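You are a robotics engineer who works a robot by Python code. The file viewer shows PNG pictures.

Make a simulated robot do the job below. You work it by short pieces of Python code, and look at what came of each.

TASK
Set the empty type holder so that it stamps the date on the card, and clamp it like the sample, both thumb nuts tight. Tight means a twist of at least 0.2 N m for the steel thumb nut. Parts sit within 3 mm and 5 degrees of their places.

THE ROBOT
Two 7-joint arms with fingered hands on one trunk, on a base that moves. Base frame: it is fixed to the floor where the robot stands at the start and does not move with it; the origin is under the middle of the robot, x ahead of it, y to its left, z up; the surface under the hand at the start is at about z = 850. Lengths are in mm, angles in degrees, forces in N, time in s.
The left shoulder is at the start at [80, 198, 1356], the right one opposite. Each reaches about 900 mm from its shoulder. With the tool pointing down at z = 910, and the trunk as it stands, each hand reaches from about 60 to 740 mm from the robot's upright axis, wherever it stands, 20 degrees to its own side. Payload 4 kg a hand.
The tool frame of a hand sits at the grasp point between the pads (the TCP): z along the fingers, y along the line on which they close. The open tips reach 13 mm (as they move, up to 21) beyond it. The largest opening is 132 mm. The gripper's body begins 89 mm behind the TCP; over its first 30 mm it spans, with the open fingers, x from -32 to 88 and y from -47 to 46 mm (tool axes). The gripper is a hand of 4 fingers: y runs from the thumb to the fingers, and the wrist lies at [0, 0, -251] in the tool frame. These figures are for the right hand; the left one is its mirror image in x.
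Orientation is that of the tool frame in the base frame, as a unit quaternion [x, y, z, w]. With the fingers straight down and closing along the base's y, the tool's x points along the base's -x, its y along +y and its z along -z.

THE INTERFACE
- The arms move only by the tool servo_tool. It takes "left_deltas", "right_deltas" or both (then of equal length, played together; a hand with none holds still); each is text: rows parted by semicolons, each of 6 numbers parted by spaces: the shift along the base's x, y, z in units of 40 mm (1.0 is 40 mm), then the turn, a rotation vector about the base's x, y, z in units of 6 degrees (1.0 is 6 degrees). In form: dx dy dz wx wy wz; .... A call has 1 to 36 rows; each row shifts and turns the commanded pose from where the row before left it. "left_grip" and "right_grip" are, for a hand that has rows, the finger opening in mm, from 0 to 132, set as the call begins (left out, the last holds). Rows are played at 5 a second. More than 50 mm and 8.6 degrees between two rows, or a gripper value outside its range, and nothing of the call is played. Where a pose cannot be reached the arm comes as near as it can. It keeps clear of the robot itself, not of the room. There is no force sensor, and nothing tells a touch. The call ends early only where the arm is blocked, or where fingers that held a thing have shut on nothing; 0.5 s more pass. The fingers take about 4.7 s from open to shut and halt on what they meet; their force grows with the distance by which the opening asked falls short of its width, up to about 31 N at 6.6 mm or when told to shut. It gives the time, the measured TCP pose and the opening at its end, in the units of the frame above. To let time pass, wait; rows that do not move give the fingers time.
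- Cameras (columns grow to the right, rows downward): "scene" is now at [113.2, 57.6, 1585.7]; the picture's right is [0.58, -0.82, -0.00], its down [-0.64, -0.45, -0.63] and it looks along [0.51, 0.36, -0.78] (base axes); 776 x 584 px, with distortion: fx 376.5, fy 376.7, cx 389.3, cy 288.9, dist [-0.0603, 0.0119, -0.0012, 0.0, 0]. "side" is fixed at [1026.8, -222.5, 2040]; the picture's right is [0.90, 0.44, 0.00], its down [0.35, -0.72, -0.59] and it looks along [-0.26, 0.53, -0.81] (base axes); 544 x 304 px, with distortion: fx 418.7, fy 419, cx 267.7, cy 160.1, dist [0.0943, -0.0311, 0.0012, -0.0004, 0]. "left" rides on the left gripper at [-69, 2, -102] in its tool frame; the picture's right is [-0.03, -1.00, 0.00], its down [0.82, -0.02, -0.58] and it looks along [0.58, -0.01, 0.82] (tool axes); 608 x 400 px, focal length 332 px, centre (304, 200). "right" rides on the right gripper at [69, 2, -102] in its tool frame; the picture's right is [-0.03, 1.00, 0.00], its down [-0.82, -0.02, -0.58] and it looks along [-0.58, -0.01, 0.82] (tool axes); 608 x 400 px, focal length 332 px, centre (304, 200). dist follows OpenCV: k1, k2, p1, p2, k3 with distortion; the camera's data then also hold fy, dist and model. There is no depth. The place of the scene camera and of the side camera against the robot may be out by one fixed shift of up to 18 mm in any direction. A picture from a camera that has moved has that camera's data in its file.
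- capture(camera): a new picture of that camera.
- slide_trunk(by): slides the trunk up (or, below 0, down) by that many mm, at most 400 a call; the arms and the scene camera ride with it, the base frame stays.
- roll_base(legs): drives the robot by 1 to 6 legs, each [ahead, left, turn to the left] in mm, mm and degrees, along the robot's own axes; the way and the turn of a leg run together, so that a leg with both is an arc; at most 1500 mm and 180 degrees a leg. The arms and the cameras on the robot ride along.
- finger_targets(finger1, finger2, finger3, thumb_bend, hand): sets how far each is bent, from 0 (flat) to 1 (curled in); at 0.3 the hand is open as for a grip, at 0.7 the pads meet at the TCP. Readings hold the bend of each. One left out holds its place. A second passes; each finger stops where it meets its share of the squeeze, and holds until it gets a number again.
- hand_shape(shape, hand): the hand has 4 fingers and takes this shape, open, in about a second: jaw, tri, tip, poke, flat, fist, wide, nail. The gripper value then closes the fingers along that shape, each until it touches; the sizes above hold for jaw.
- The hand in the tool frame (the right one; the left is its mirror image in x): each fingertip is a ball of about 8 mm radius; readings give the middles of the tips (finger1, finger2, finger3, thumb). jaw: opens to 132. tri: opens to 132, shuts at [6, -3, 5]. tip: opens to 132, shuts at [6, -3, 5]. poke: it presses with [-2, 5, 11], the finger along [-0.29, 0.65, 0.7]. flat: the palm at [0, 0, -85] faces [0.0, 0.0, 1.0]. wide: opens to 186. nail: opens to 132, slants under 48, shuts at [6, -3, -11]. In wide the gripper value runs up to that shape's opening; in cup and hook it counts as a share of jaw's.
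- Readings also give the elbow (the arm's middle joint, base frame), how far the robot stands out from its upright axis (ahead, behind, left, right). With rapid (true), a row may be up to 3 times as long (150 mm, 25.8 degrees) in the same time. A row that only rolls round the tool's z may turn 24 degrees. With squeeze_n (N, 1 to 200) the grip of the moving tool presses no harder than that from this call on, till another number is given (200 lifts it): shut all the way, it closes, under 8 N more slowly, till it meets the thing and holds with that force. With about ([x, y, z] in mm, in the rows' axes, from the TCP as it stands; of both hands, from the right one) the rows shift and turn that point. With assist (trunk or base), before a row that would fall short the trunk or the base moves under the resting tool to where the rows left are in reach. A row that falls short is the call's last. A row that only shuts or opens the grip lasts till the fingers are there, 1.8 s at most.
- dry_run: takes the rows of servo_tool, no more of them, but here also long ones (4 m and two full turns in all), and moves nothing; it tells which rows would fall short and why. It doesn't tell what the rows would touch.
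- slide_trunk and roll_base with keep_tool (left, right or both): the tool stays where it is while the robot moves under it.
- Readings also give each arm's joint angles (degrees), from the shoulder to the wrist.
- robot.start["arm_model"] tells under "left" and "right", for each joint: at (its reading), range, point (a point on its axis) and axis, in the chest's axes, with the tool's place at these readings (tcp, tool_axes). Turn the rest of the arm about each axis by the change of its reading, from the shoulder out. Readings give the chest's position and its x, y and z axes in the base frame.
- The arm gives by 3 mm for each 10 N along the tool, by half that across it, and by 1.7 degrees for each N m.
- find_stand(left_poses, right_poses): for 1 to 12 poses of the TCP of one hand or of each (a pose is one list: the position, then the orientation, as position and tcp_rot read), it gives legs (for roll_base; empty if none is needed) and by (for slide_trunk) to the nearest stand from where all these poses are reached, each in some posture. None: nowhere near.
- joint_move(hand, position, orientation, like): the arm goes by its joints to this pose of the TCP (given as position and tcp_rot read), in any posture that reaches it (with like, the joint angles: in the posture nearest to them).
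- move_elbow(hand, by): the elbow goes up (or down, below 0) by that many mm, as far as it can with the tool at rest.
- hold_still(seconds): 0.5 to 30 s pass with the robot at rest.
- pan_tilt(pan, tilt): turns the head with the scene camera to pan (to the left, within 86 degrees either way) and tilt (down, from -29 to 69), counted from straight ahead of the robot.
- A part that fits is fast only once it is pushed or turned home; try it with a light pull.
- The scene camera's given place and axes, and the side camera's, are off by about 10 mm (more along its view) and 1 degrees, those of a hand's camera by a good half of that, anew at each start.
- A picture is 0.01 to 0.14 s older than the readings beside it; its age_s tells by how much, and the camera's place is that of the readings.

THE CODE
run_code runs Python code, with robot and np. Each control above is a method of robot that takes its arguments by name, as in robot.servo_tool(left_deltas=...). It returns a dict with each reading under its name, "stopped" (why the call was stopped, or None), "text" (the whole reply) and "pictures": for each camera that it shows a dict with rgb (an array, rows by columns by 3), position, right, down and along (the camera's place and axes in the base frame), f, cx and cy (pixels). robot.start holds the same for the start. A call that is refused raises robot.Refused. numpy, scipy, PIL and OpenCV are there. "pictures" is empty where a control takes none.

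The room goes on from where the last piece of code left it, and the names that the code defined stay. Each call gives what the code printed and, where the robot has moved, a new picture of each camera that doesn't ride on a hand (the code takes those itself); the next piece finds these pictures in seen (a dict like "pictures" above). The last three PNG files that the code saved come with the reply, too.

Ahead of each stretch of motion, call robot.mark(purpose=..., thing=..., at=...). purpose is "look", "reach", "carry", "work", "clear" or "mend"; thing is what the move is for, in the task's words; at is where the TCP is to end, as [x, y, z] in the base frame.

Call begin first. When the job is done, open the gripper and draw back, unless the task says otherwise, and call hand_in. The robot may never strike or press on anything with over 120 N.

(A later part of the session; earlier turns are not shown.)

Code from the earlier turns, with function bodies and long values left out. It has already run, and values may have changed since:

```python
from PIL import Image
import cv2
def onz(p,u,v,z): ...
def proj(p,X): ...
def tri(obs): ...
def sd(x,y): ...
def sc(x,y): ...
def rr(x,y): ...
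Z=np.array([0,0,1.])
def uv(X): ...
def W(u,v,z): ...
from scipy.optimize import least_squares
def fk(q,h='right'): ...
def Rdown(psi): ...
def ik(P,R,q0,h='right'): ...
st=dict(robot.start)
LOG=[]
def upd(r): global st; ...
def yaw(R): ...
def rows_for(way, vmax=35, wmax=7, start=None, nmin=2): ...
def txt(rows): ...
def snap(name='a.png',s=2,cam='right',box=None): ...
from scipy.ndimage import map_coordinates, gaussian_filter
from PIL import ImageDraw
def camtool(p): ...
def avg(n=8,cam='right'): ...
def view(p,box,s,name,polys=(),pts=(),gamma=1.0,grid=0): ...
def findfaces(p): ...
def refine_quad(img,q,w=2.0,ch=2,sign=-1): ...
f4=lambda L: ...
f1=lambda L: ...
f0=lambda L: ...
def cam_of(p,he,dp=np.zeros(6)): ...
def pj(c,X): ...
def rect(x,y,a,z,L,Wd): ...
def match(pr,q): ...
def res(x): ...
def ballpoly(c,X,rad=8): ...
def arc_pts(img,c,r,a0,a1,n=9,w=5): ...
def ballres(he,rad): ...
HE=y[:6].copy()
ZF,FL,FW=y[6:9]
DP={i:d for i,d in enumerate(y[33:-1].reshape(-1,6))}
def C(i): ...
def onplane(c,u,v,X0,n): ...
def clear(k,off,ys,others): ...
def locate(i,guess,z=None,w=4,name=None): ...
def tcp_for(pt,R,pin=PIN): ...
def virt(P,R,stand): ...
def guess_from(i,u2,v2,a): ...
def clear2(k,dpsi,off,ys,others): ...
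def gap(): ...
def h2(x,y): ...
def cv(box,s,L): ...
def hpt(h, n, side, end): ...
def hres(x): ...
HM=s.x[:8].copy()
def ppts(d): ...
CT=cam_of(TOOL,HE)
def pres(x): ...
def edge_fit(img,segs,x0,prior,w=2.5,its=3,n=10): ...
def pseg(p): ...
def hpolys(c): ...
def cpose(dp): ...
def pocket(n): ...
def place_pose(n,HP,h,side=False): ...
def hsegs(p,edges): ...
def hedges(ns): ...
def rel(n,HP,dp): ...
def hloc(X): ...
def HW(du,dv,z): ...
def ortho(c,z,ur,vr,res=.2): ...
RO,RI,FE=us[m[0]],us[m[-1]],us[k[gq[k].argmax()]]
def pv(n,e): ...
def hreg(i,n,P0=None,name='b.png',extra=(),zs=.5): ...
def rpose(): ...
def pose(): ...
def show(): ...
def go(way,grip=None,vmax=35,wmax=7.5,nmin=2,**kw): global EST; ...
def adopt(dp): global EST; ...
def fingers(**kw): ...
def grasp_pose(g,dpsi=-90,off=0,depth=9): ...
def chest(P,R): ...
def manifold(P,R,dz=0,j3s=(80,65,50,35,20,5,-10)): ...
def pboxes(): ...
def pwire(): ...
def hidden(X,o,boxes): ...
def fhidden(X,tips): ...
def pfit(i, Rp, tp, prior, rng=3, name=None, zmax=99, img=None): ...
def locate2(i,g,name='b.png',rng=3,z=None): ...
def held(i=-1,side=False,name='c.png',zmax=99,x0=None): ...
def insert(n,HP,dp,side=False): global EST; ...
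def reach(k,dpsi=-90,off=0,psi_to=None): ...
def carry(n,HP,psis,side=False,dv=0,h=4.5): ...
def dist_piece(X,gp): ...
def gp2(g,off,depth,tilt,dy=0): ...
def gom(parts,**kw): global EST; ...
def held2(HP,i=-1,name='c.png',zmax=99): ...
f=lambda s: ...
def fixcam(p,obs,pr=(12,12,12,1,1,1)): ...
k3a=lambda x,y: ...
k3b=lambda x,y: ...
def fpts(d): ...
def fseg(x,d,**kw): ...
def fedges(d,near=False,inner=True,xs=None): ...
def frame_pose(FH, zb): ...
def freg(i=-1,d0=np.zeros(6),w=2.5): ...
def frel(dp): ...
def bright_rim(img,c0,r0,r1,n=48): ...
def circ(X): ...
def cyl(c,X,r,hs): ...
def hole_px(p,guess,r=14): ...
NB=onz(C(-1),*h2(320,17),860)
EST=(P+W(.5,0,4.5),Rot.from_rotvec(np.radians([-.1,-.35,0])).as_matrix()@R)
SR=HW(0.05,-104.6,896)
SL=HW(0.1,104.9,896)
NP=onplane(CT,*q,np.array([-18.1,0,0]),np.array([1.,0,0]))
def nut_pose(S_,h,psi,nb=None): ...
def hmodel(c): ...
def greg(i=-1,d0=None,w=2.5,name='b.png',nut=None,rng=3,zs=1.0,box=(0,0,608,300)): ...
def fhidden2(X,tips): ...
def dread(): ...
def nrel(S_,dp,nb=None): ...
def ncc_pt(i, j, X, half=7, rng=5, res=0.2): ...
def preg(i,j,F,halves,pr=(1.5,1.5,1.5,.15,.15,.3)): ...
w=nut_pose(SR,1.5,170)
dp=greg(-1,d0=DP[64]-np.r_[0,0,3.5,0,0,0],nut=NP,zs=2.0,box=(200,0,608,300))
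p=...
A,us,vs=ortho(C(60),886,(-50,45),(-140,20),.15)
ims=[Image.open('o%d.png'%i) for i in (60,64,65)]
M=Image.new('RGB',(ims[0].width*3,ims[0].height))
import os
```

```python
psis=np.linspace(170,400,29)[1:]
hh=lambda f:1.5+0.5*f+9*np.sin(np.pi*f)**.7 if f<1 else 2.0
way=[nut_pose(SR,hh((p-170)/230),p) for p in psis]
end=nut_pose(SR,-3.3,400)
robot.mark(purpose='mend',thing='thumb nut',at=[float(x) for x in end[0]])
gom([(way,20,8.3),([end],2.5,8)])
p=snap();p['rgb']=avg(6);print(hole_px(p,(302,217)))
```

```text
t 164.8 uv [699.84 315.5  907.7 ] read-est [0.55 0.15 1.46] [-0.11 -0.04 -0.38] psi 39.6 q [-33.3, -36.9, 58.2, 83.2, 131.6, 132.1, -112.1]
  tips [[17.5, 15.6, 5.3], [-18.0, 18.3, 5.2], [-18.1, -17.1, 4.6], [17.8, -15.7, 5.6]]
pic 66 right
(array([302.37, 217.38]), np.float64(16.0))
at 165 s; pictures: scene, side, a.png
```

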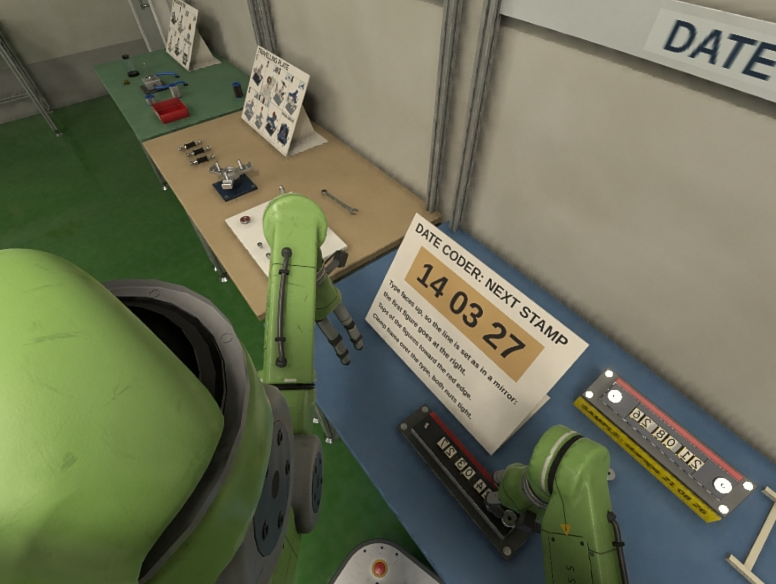

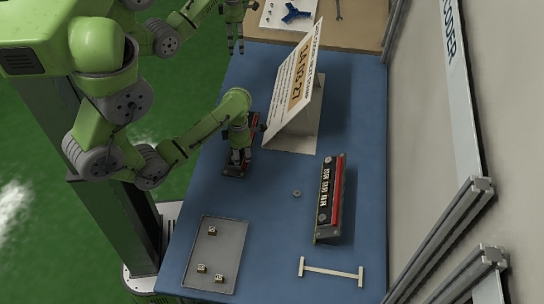

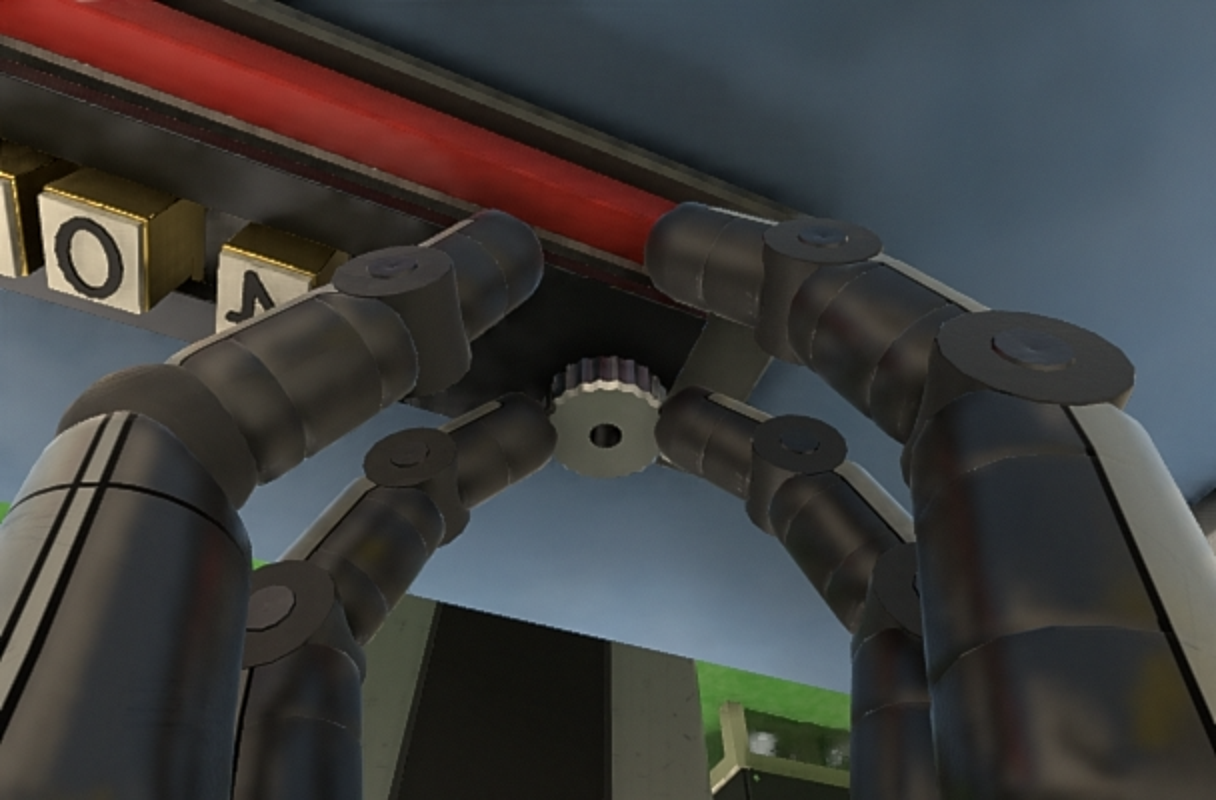

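```python
w=nut_pose(SR,-5.3,400)
robot.mark(purpose='work',thing='thumb nut',at=[float(x) for x in w[0]])
go([w],vmax=2)
p=snap(None);p['rgb']=avg(6);print(hole_px(p,(302,217)))
# registration with the frame's edges as well
def hreg(i=-1,d0=None,nut=NP,name='b.png',zs=2.,rng=2,extra=True):
    i=i%len(LOG);p=LOG[i];E=[];d0=np.zeros(6) if d0 is None else d0;cp=cam_of(p,HE,d0)['position']
    for n in range(6):
        q=rect(*pocket(n)[:2],16.45,898,FL,FW);m=q.mean(0)
        for j in range(4):
            a,b=q[j],q[(j+1)%4];o=(a+b)/2-m
            if o@(cp-(a+b)/2)<0: E.append((a,b))
    for v_ in np.arange(-120,120,15): E.append((HW(RO-.3,v_,HM[3]),HW(RO-.3,v_+15,HM[3])))
    for u_ in np.arange(-20,20,5): E+=[(HW(u_,-118.5,886),HW(u_+5,-118.5,886))]*2
    def ok(X):
        t=p['R'].T@(X-p['P']);q=pj(CT,t)[0]
        if not((t-CT['position'])@CT['along']>30 and 4<q[0]<604 and 4<q[1]<396) or fhidden2(t,p['tips']): return False
        if X[2]<880:
            s_=(886-X[2])/(cp[2]-X[2]);h=hloc(X+s_*(cp-X))
            if abs(h[0])<22.6 and abs(h[1])<120: return False
        if nut is not None and np.linalg.norm(q-pj(CT,np.array(nut)+[0,0,4])[0])<36: return False
        return True
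    E=np.array([e for e in E if ok(e[0]*.8+e[1]*.2) and ok(e[0]*.2+e[1]*.8)])
    segs=lambda dp:pj(cam_of(p,HE,dp),E.reshape(-1,3)).reshape(-1,2,2)
    dp,e,Q=edge_fit(p['rgb'],segs,d0,np.array([1.5,1.5,zs,.1,.1,.3]),w=3,its=4);DP[i]=dp;print(i,'dp',uv(dp[:3]),dp[3:],'med %.2f'%e,len(E))
    if name: view(p,(0,0,608,300),3,name,gamma=.7,polys=list(segs(dp)),pts=pj(C(i),[SR,SL]))
    return dp
for i in (61,62,64,65,66,67): hreg(i,d0=np.r_[W(.7,0,1),0,0,0] if i in(64,65) else None)
```

```text
t 165.8 uv [699.88 315.28 907.1 ] read-est [ 0.59 -0.07  2.86] [-0.04  0.11 -0.38] psi 39.6 q [-33.3, -36.7, 57.9, 83.2, 131.9, 131.7, -111.8]
  tips [[17.5, 15.6, 5.3], [-17.8, 18.1, 5.1], [-18.1, -17.1, 4.6], [17.8, -15.7, 5.6]]
pic 67 right
(array([302.55, 217.07]), np.float64(16.0))
61 dp [-1.04 -0.55 -0.32] [-0.    0.01  0.12] med 0.25 15
62 dp [-0.67  0.57  0.65] [0.01 0.01 0.24] med 0.62 11
64 dp [ 1.12 -0.36  1.01] [ 0.5  -0.   -0.08] med 0.11 9
65 dp [ 1.11 -0.45  0.68] [ 0.41  0.01 -0.06] med 0.14 11
66 dp [-0.45  0.06  0.8 ] [-0.03 -0.01  0.25] med 0.38 12
67 dp [-0.45  0.41  1.23] [-0.03 -0.    0.25] med 0.36 12
at 166 s; pictures: scene, side, b.png
```

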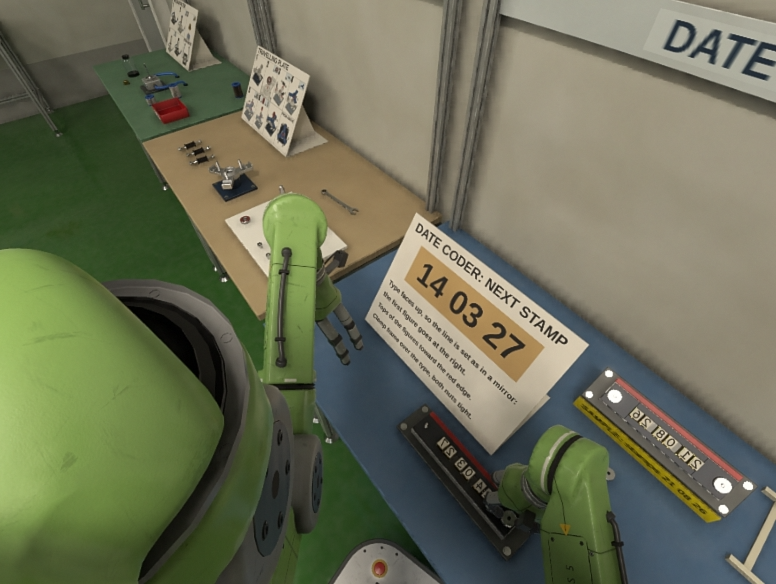

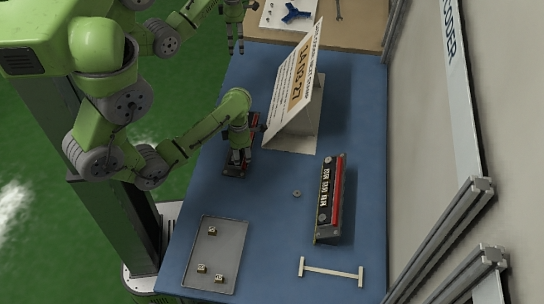

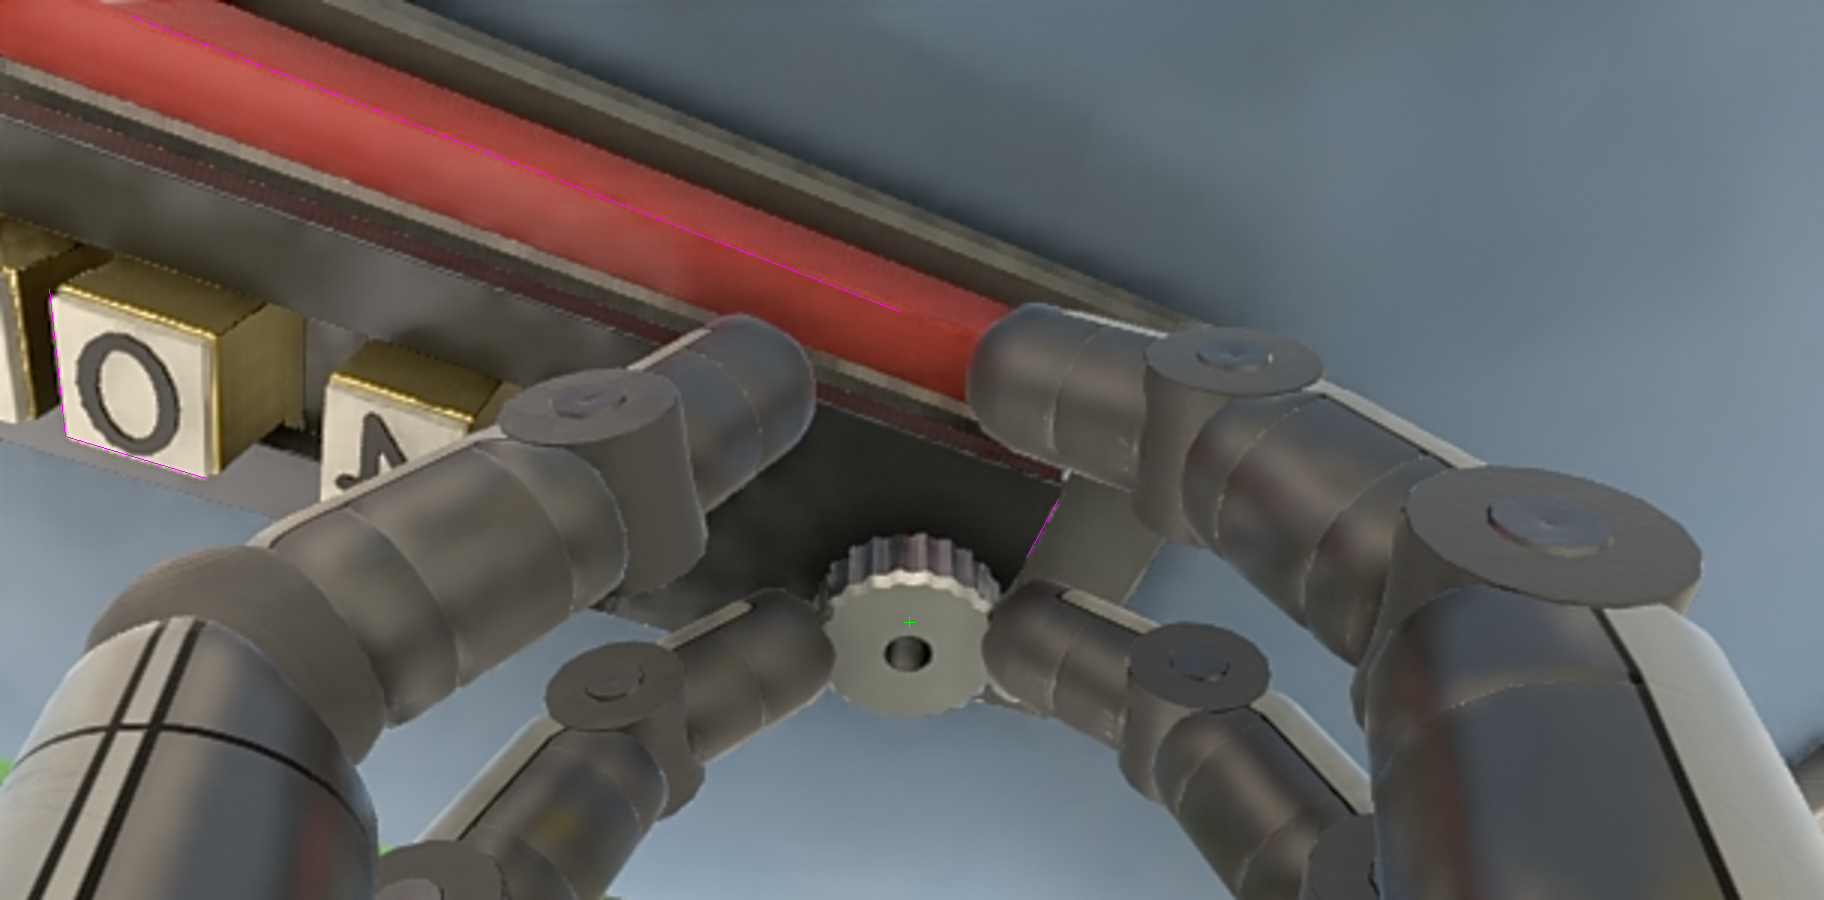

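```python
def dreg(i,j,pr=(1,1,2,.1,.1,.2),verbose=True):
    # dense registration of picture j against picture i on the type faces, frame top and red bar
    X=[]
    for n in range(6):
        h=hloc(pocket(n))
        X+=[HW(h[0]+a,h[1]+b,898) for a in np.arange(-9.5,9.6,.5) for b in np.arange(-8,8.1,.5)]
    for sg in(-1,1):
        X+=[HW(sg*21.7+a,b,886) for a in np.arange(-1.5,1.6,.5) for b in np.arange(-118,118,1.)]
        X+=[HW(b,sg*118.8+a,886) for a in np.arange(-2,2.1,.5) for b in np.arange(-21,21,.3)]
    X=np.array(X);keep=np.ones(len(X),bool)
    for k in (i,j):
        p=LOG[k];T=(X-p['P'])@p['R'];q=pj(CT,T)
        keep&=((T-CT['position'])@CT['along']>30)&(q[:,0]>8)&(q[:,0]<600)&(q[:,1]>8)&(q[:,1]<392)
        for S_ in(SR,SL): keep&=np.linalg.norm(q-pj(C(k),S_+2*Z),axis=1)>40
        idx=np.where(keep)[0];keep[idx]=[not fhidden2(t,p['tips']) for t in T[idx]]
    X=X[keep];d=DP.get(i,np.zeros(6)).copy();d0=d.copy()
    for sg in(2.5,1.2,.7):
        g=[gaussian_filter(np.sqrt(np.clip(LOG[k]['rgb'].astype(float).mean(2),0,None)),sg) for k in(i,j)]
        g=[a-gaussian_filter(a,6) for a in g]
        q=pj(C(i),X);ref=map_coordinates(g[0],[q[:,1],q[:,0]],order=1)
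        def rs(y):
            q=pj(cam_of(LOG[j],HE,y),X);return np.r_[(map_coordinates(g[1],[q[:,1],q[:,0]],order=1)-ref)/.5,(y-d0)/np.array(pr)]
        s=least_squares(rs,d,loss='soft_l1',diff_step=None,x_scale=1,jac=lambda y:np.array([(rs(y+e*.02)-rs(y-e*.02))/.04 for e in np.eye(6)]).T);d=s.x
    DP[j]=d
    if verbose: print(i,j,'n',len(X),'moved',uv(LOG[j]['P']+d[:3]-LOG[i]['P']-d0[:3]),'cmd',uv(LOG[j]['P']-LOG[i]['P']),'rot',d[3:]-d0[3:],'dp',uv(d[:3]),'rms %.2f'%s.fun.std())
    return d
dreg(66,67);dreg(61,62);dreg(64,65)
def nut_z(i,S_=SR,guess=(302,217)):
    q,_=hole_px(LOG[i],guess);s=least_squares(lambda z:pj(C(i),np.r_[S_[:2],z])[0]-q,[900.]);print(i,'nut top z %.2f'%s.x[0],'resid px',s.fun);return s.x[0]
for i in(61,62,64,65,66,67): nut_z(i)
```

```text
66 67 n 2775 moved [ 0.06  0.34 -1.51] cmd [ 0.  0. -2.] rot [-0.01 -0.01  0.01] dp [-0.39  0.39  1.28] rms 0.61
61 62 n 2008 moved [ 0.15  1.09 -4.26] cmd [ 0.   0.  -5.3] rot [ 0.02 -0.1   0.05] dp [-0.89  0.54  0.72] rms 0.63
64 65 n 3209 moved [ 0.09 -0.19  5.07] cmd [0.  0.  5.5] rot [ 0.03 -0.03  0.13] dp [ 1.21 -0.54  0.58] rms 0.57
61 nut top z 909.00 resid px [-1.13 -0.01]
62 nut top z 904.44 resid px [ 1.26 -0.  ]
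64 nut top z 904.56 resid px [-0.85  0.01]
65 nut top z 909.96 resid px [-0.66  0.01]
66 nut top z 904.41 resid px [-0.49 -0.  ]
67 nut top z 902.48 resid px [ 0.06 -0.  ]
at 166 s; pictures: none, as the robot has not moved
```

```python
w=nut_pose(SR,-7.3,400)
robot.mark(purpose='work',thing='thumb nut',at=[float(x) for x in w[0]])
go([w],vmax=2)
p=snap(None);p['rgb']=avg(6);print(hole_px(p,(302,217)))
dreg(67,68);nut_z(68)
def strip(ids,box=(252,150,352,260),s=5,name='a.png',g=.6):
    w_,h_=(box[2]-box[0])*s,(box[3]-box[1])*s;M=Image.new('RGB',(w_*len(ids),h_))
    for k,i in enumerate(ids): M.paste(Image.fromarray((255*(np.clip(LOG[i]['rgb'],0,255)/255.)**g).astype(np.uint8)).crop(box).resize((w_,h_),Image.BICUBIC),(k*w_,0))
    M.save(name)
strip((66,67,68))
```

```text
t 166.4 uv [699.43 315.51 904.1 ] read-est [0.14 0.16 1.86] [-0.11 -0.04 -0.38] psi 39.6 q [-33.3, -36.5, 57.5, 83.1, 132.2, 131.2, -111.6]
  tips [[17.5, 15.6, 5.3], [-18.1, 18.0, 5.0], [-18.1, -17.1, 4.6], [17.8, -15.7, 5.6]]
pic 68 right
(array([302.4 , 216.99]), np.float64(16.5))
67 68 n 2720 moved [ 0.63 -0.04 -2.13] cmd [ 0.  0. -2.] rot [-0.03  0.04 -0.02] dp [0.25 0.36 1.16] rms 0.60
68 nut top z 899.60 resid px [-0.46 -0.  ]
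at 166 s; pictures: scene, side, a.png
```

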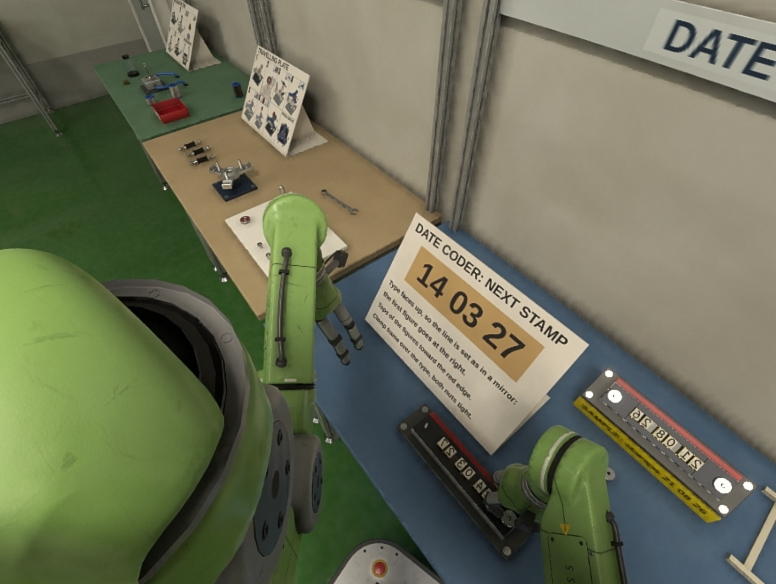

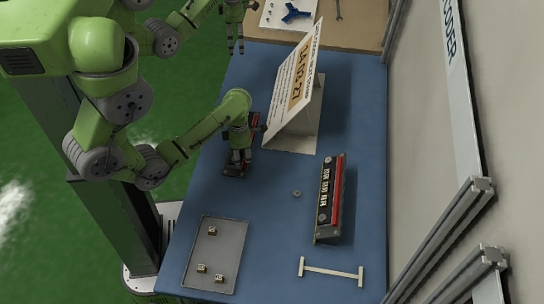

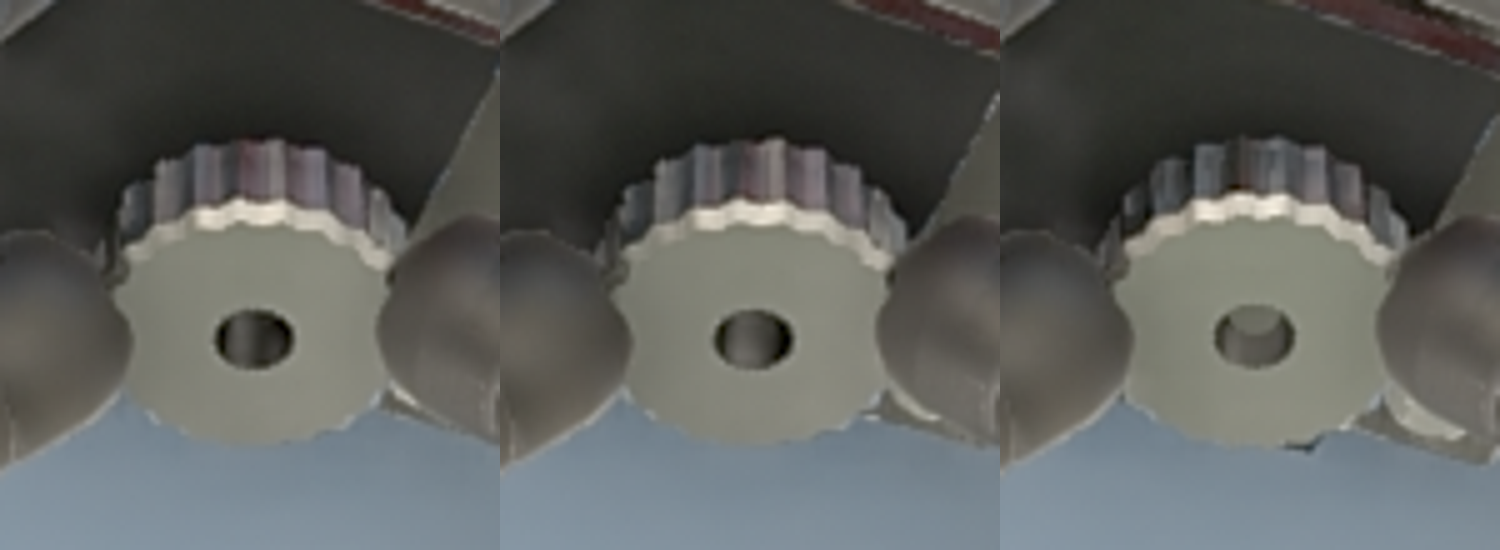

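```python
w=nut_pose(SR,-9.0,400)
robot.mark(purpose='work',thing='thumb nut',at=[float(x) for x in w[0]])
go([w],vmax=2)
p=snap(None);p['rgb']=avg(6)
dreg(68,69)
strip((67,68,69),box=(272,170,332,245),s=8)
```

```text
t 166.8 uv [699.36 315.64 903.8 ] read-est [0.07 0.29 3.26] [ 0.    0.   -0.38] psi 39.6 q [-33.3, -36.5, 57.4, 83.1, 132.3, 131.1, -111.4]
  tips [[17.5, 15.6, 5.3], [-18.1, 18.0, 5.0], [-18.1, -17.1, 4.6], [17.8, -15.7, 5.6]]
pic 69 right
68 69 n 2599 moved [-0.    0.14 -0.3 ] cmd [ 0.   0.  -1.7] rot [-0.02  0.03  0.02] dp [0.24 0.5  2.55] rms 0.44
at 167 s; pictures: scene, side, a.png
```

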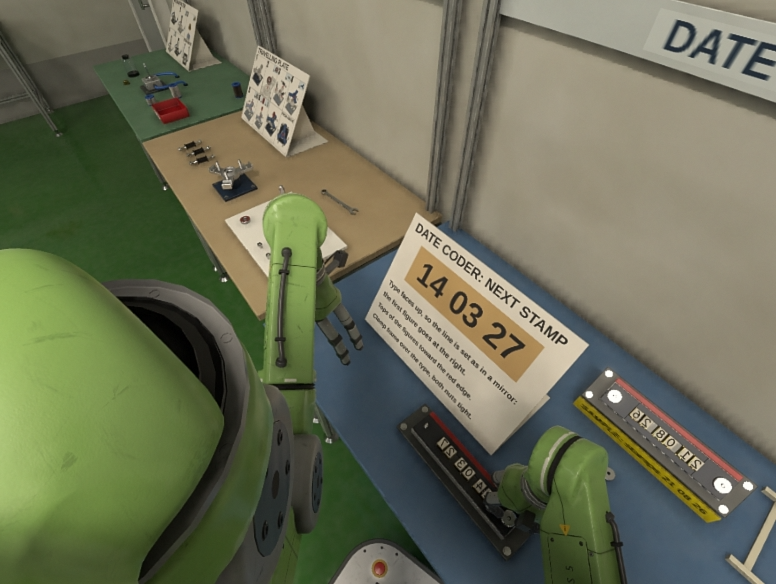

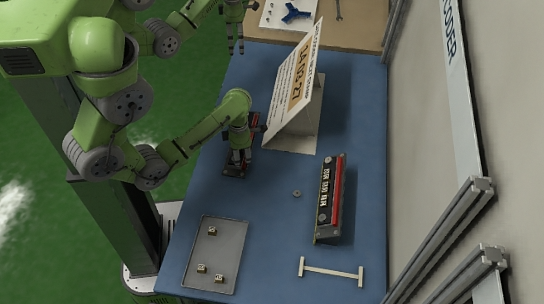

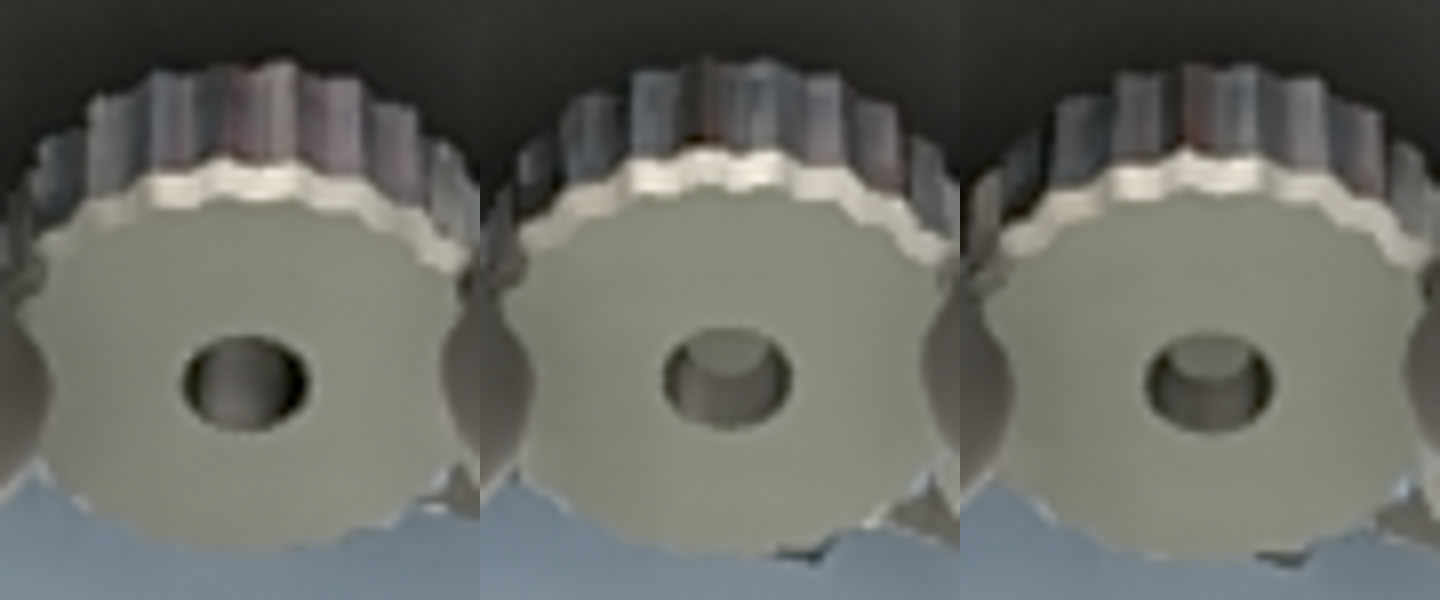

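```python
psis=np.linspace(400,166,29)[1:]
way=[nut_pose(SR,-9.0+0.3*(400-p)/234,p) for p in psis]
robot.mark(purpose='work',thing='thumb nut',at=[float(x) for x in way[-1][0]])
r=go(way,wmax=8.3)
p=snap('b.png');p['rgb']=avg(6)
dreg(64,70);nut_z(70)
strip((69,70),box=(272,170,332,245),s=8)
```

```text
t 174.0 uv [666.67 316.33 903.4 ] read-est [-0.41 -0.74  2.56] [-0.16 -0.33 -0.59] psi 165.4 q [-39.0, -18.9, 19.5, 112.3, 119.2, 148.2, 115.5]
  tips [[17.5, 15.6, 5.3], [-18.1, 18.0, 5.0], [-18.1, -17.1, 4.6], [17.8, -15.7, 5.6]]
pic 70 right
64 70 n 3048 moved [-0.59  0.82 -4.77] cmd [ 0.59  1.11 -4.7 ] rot [-0.27 -0.28  0.04] dp [-0.06 -0.65  0.94] rms 0.65
70 nut top z 900.65 resid px [ 0.03 -0.  ]
at 174 s; pictures: scene, side, b.png, a.png
```

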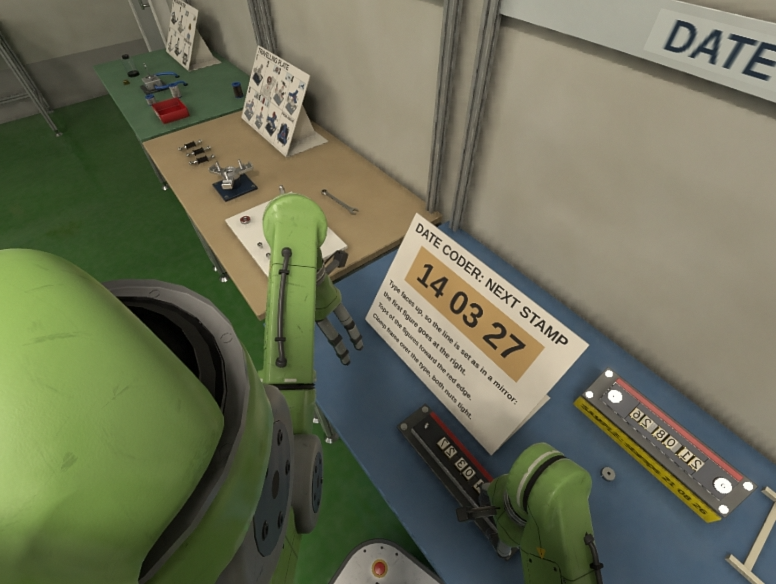

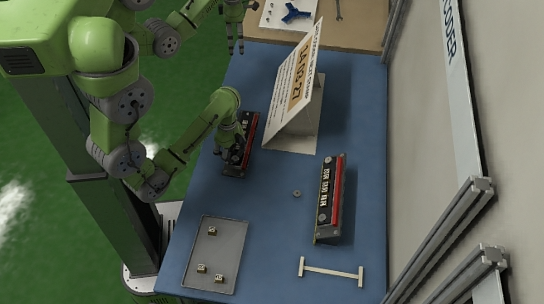

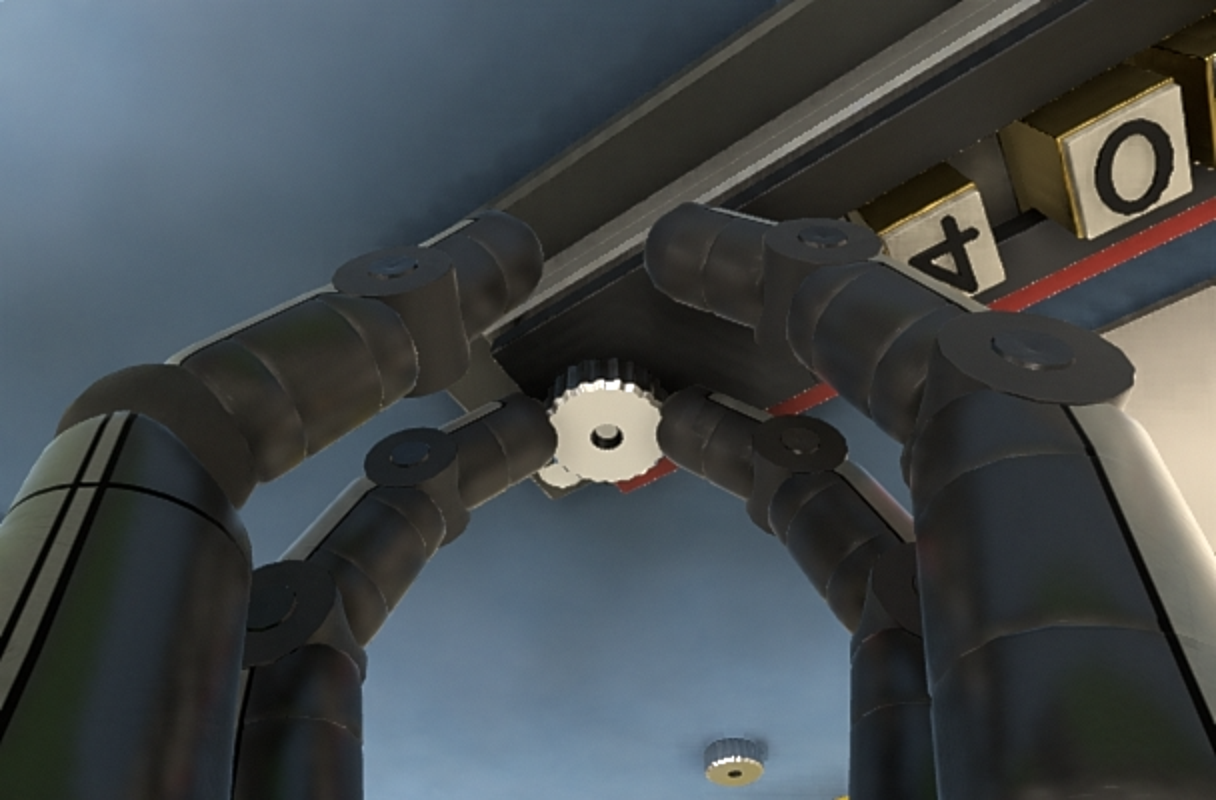

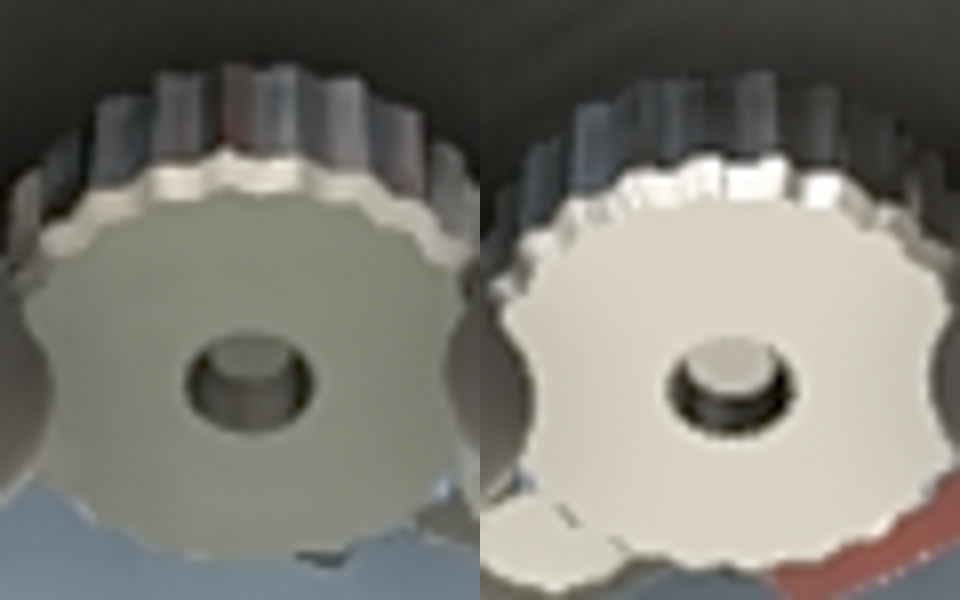

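```python
def stroke(S_,p0,p1,h0,h1,nb=None,n=None):
    n=n or max(2,int(abs(p1-p0)/8.3)+1)
    return [nut_pose(S_,h0+(h1-h0)*f,p0+(p1-p0)*f,nb) for f in np.linspace(0,1,n+1)[1:]]
way=stroke(SR,166,398,-8.3,-9.0)
robot.mark(purpose='reach',thing='thumb nut',at=[float(x) for x in way[-1][0]])
r=go(way,grip=35,wmax=8.4)
p=snap('b.png');p['rgb']=avg(6)
dreg(69,71);nut_z(71)
strip((69,70,71),box=(272,170,332,245),s=8)
```

```text
t 180.2 uv [699.93 314.01 903.3 ] read-est [ 0.4  -0.76  2.76] [-0.33  0.25 -0.19] psi 37.8 q [-33.2, -35.5, 55.3, 84.0, 132.3, 131.2, -109.9]
  tips [[18.5, 25.1, 4.5], [-19.0, 24.2, 4.7], [-17.7, -25.2, 5.3], [18.2, -25.3, 5.2]]
pic 71 right
69 71 n 2191 moved [-0.77 -0.99 -1.85] cmd [ 0.25 -0.58  0.  ] rot [-0.02 -0.04  0.19] dp [-0.77  0.1   0.71] rms 0.60
71 nut top z 899.73 resid px [-0.74 -0.  ]
at 180 s; pictures: scene, side, b.png, a.png
```

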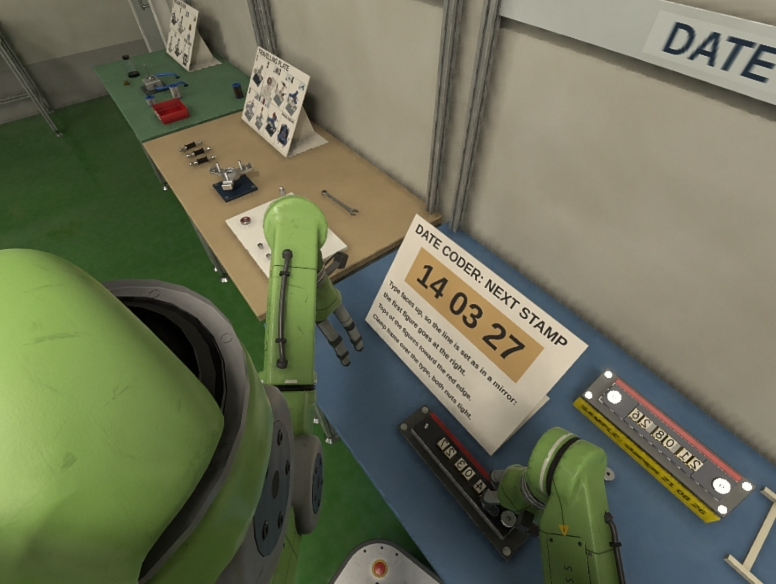

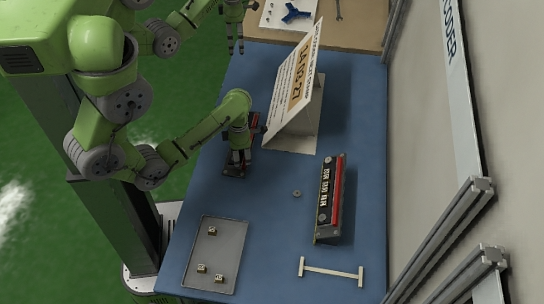

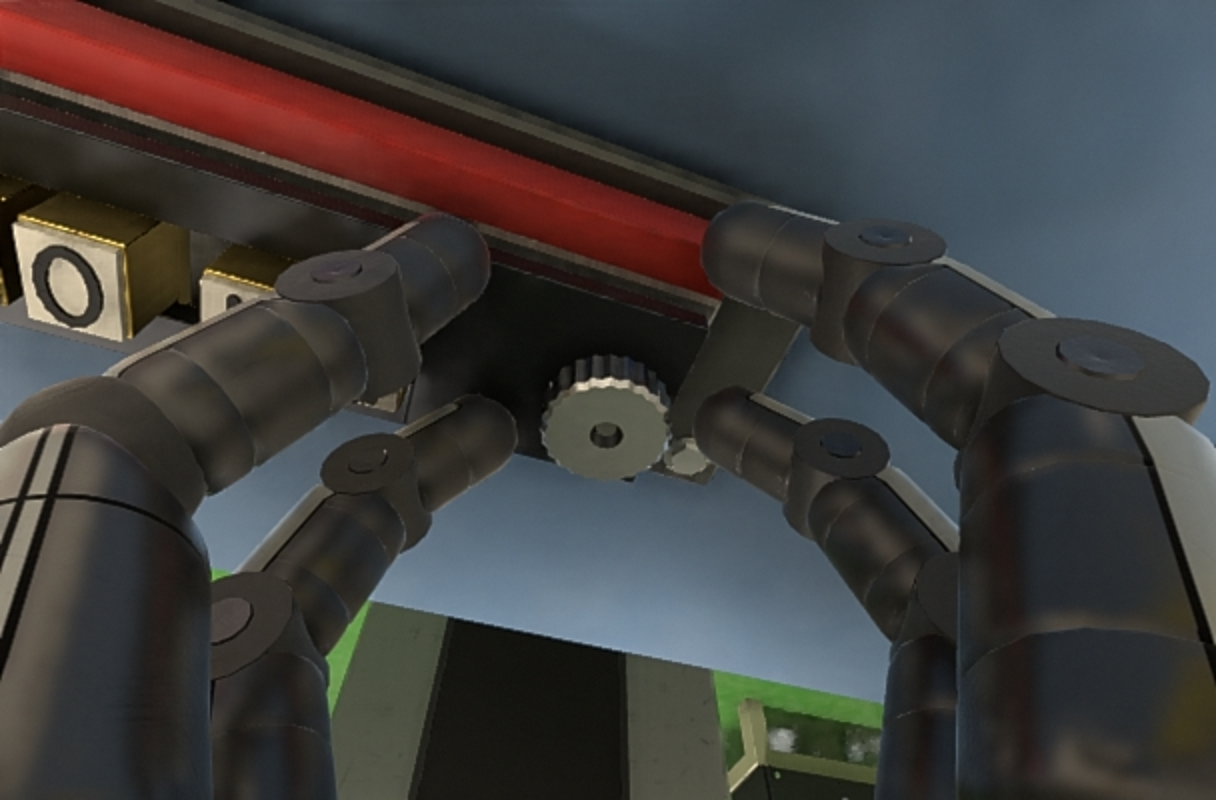

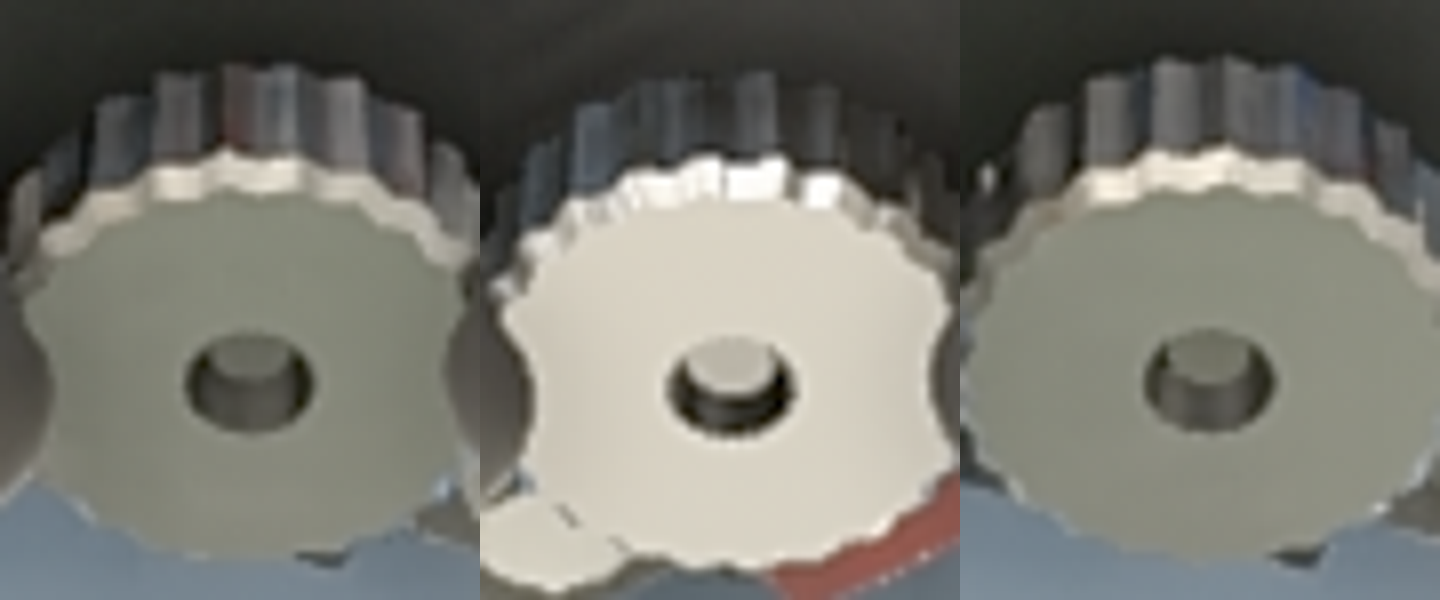

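```python
def turn(way,grip=12,wmax=8.3,**kw):
    global EST
    rows=[np.zeros(6)]+rows_for(way,35,wmax)
    t=robot.dry_run(right_deltas=txt(rows))['text']
    if 'every row is in reach' not in t: raise RuntimeError(t)
    robot.mark(purpose='work',thing='thumb nut',at=[float(x) for x in way[-1][0]])
    r=upd(robot.servo_tool(right_deltas=txt(rows),right_grip=grip,**kw))
    if not r.get('stopped'): EST=(np.array(way[-1][0],float),way[-1][1])
    show();return r
r=turn(stroke(SR,398,170,-9.2,-9.6),grip=12,squeeze_n=200)
p=snap('b.png');p['rgb']=avg(6)
if not r.get('stopped'):
    dreg(70,72);nut_z(72)
strip((70,71,72),box=(272,170,332,245),s=8)
```

```text
t 191.5 uv [665.93 315.92 901.2 ] read-est [-0.56 -0.04  1.26] [-0.24 -0.09 -0.21] psi 169.8 q [-38.9, -19.2, 19.4, 111.8, 120.6, 146.7, 112.4]
  tips [[17.9, 2.6, -1.3], [-17.2, 17.6, 4.6], [-18.0, -16.8, 4.4], [18.1, -6.6, -0.8]]
pic 72 right
70 72 n 2830 moved [-0.49 -1.09 -1.11] cmd [-0.59 -1.11 -0.9 ] rot [-0.1   0.16  0.31] dp [ 0.04 -0.62  0.73] rms 1.08
72 nut top z 900.27 resid px [ 0.26 -0.  ]
at 194 s; pictures: scene, side, b.png, a.png
```

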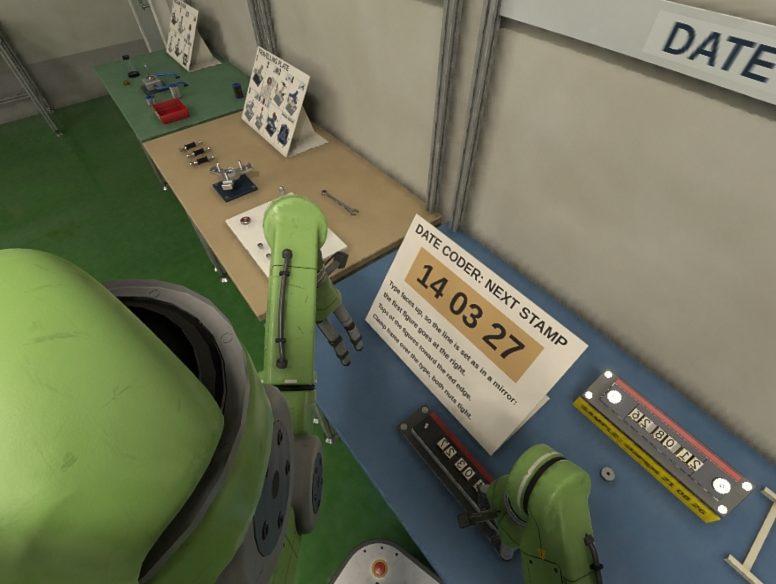

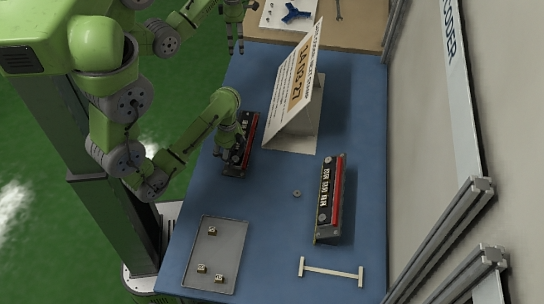

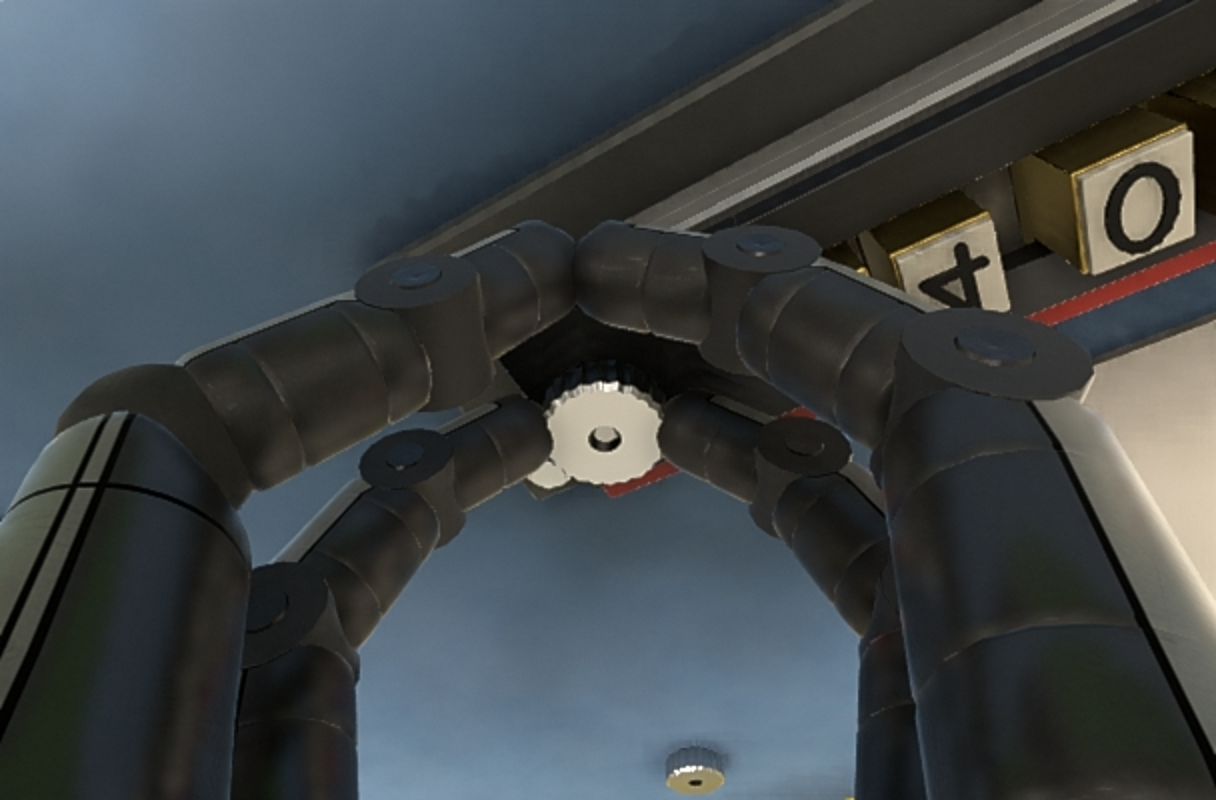

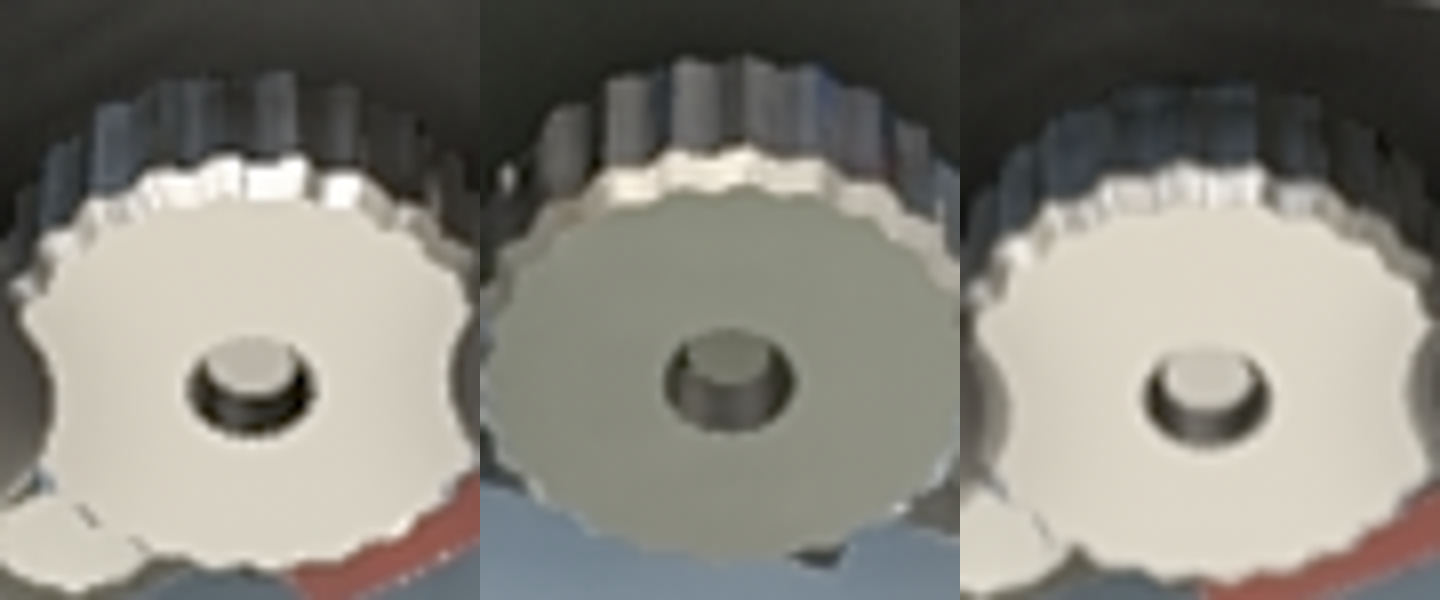

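```python
p=snap(None);p['rgb']=avg(6);i0=len(LOG)-1
print(st['right_fingertips'])
robot.mark(purpose='clear',thing='thumb nut',at=[float(x) for x in EST[0]])
r=upd(robot.servo_tool(right_deltas='0 0 0 0 0 0',right_grip=29));show()
p=snap('b.png');p['rgb']=avg(6);i1=len(LOG)-1
DP[i0]=DP[72];dreg(i0,i1,pr=(1,1,1,.3,.3,1))
def shift(i,j,box):
    A=LOG[i]['rgb'].mean(2).astype(np.float32);B=LOG[j]['rgb'].mean(2).astype(np.float32);x0,y0,x1,y1=box
    M=np.array([[1,0,x0],[0,1,y0]],np.float32)
    cc,M=cv2.findTransformECC(A[y0:y1,x0:x1].copy(),B,M,cv2.MOTION_TRANSLATION,(3,100,1e-5),None,3);return np.round([M[0,2]-x0,M[1,2]-y0,cc],2)
print('NB',shift(i0,i1,(328,368,368,398)),'0',shift(i0,i1,(545,72,598,135)),'4',shift(i0,i1,(470,105,505,150)))
strip((i0,i1),box=(272,170,332,245),s=8)
```

```text
pic 73 right
[[17.9, 2.6, -1.3], [-17.2, 17.6, 4.6], [-18.0, -16.8, 4.4], [18.1, -6.6, -0.8]]
t 199.2 uv [666.93 315.42 903.  ] read-est [ 0.44 -0.53  3.06] [-0.12 -0.1  -0.1 ] psi 169.9 q [-38.9, -19.2, 19.5, 111.8, 120.5, 146.8, 112.2]
  tips [[18.4, 24.9, 5.4], [-18.7, 22.4, 5.2], [-18.5, -22.7, 5.8], [18.6, -25.5, 5.2]]
pic 74 right
73 74 n 2157 moved [ 0.13 -0.07 -0.12] cmd [0. 0. 0.] rot [0.14 0.15 0.06] dp [ 0.17 -0.69  0.61] rms 0.73
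NB [ 0.2  -0.02  0.99] 0 [-0.09 -0.28  0.99] 4 [ 0.34 -0.79  0.83]
at 199 s; pictures: scene, side, b.png, a.png
```

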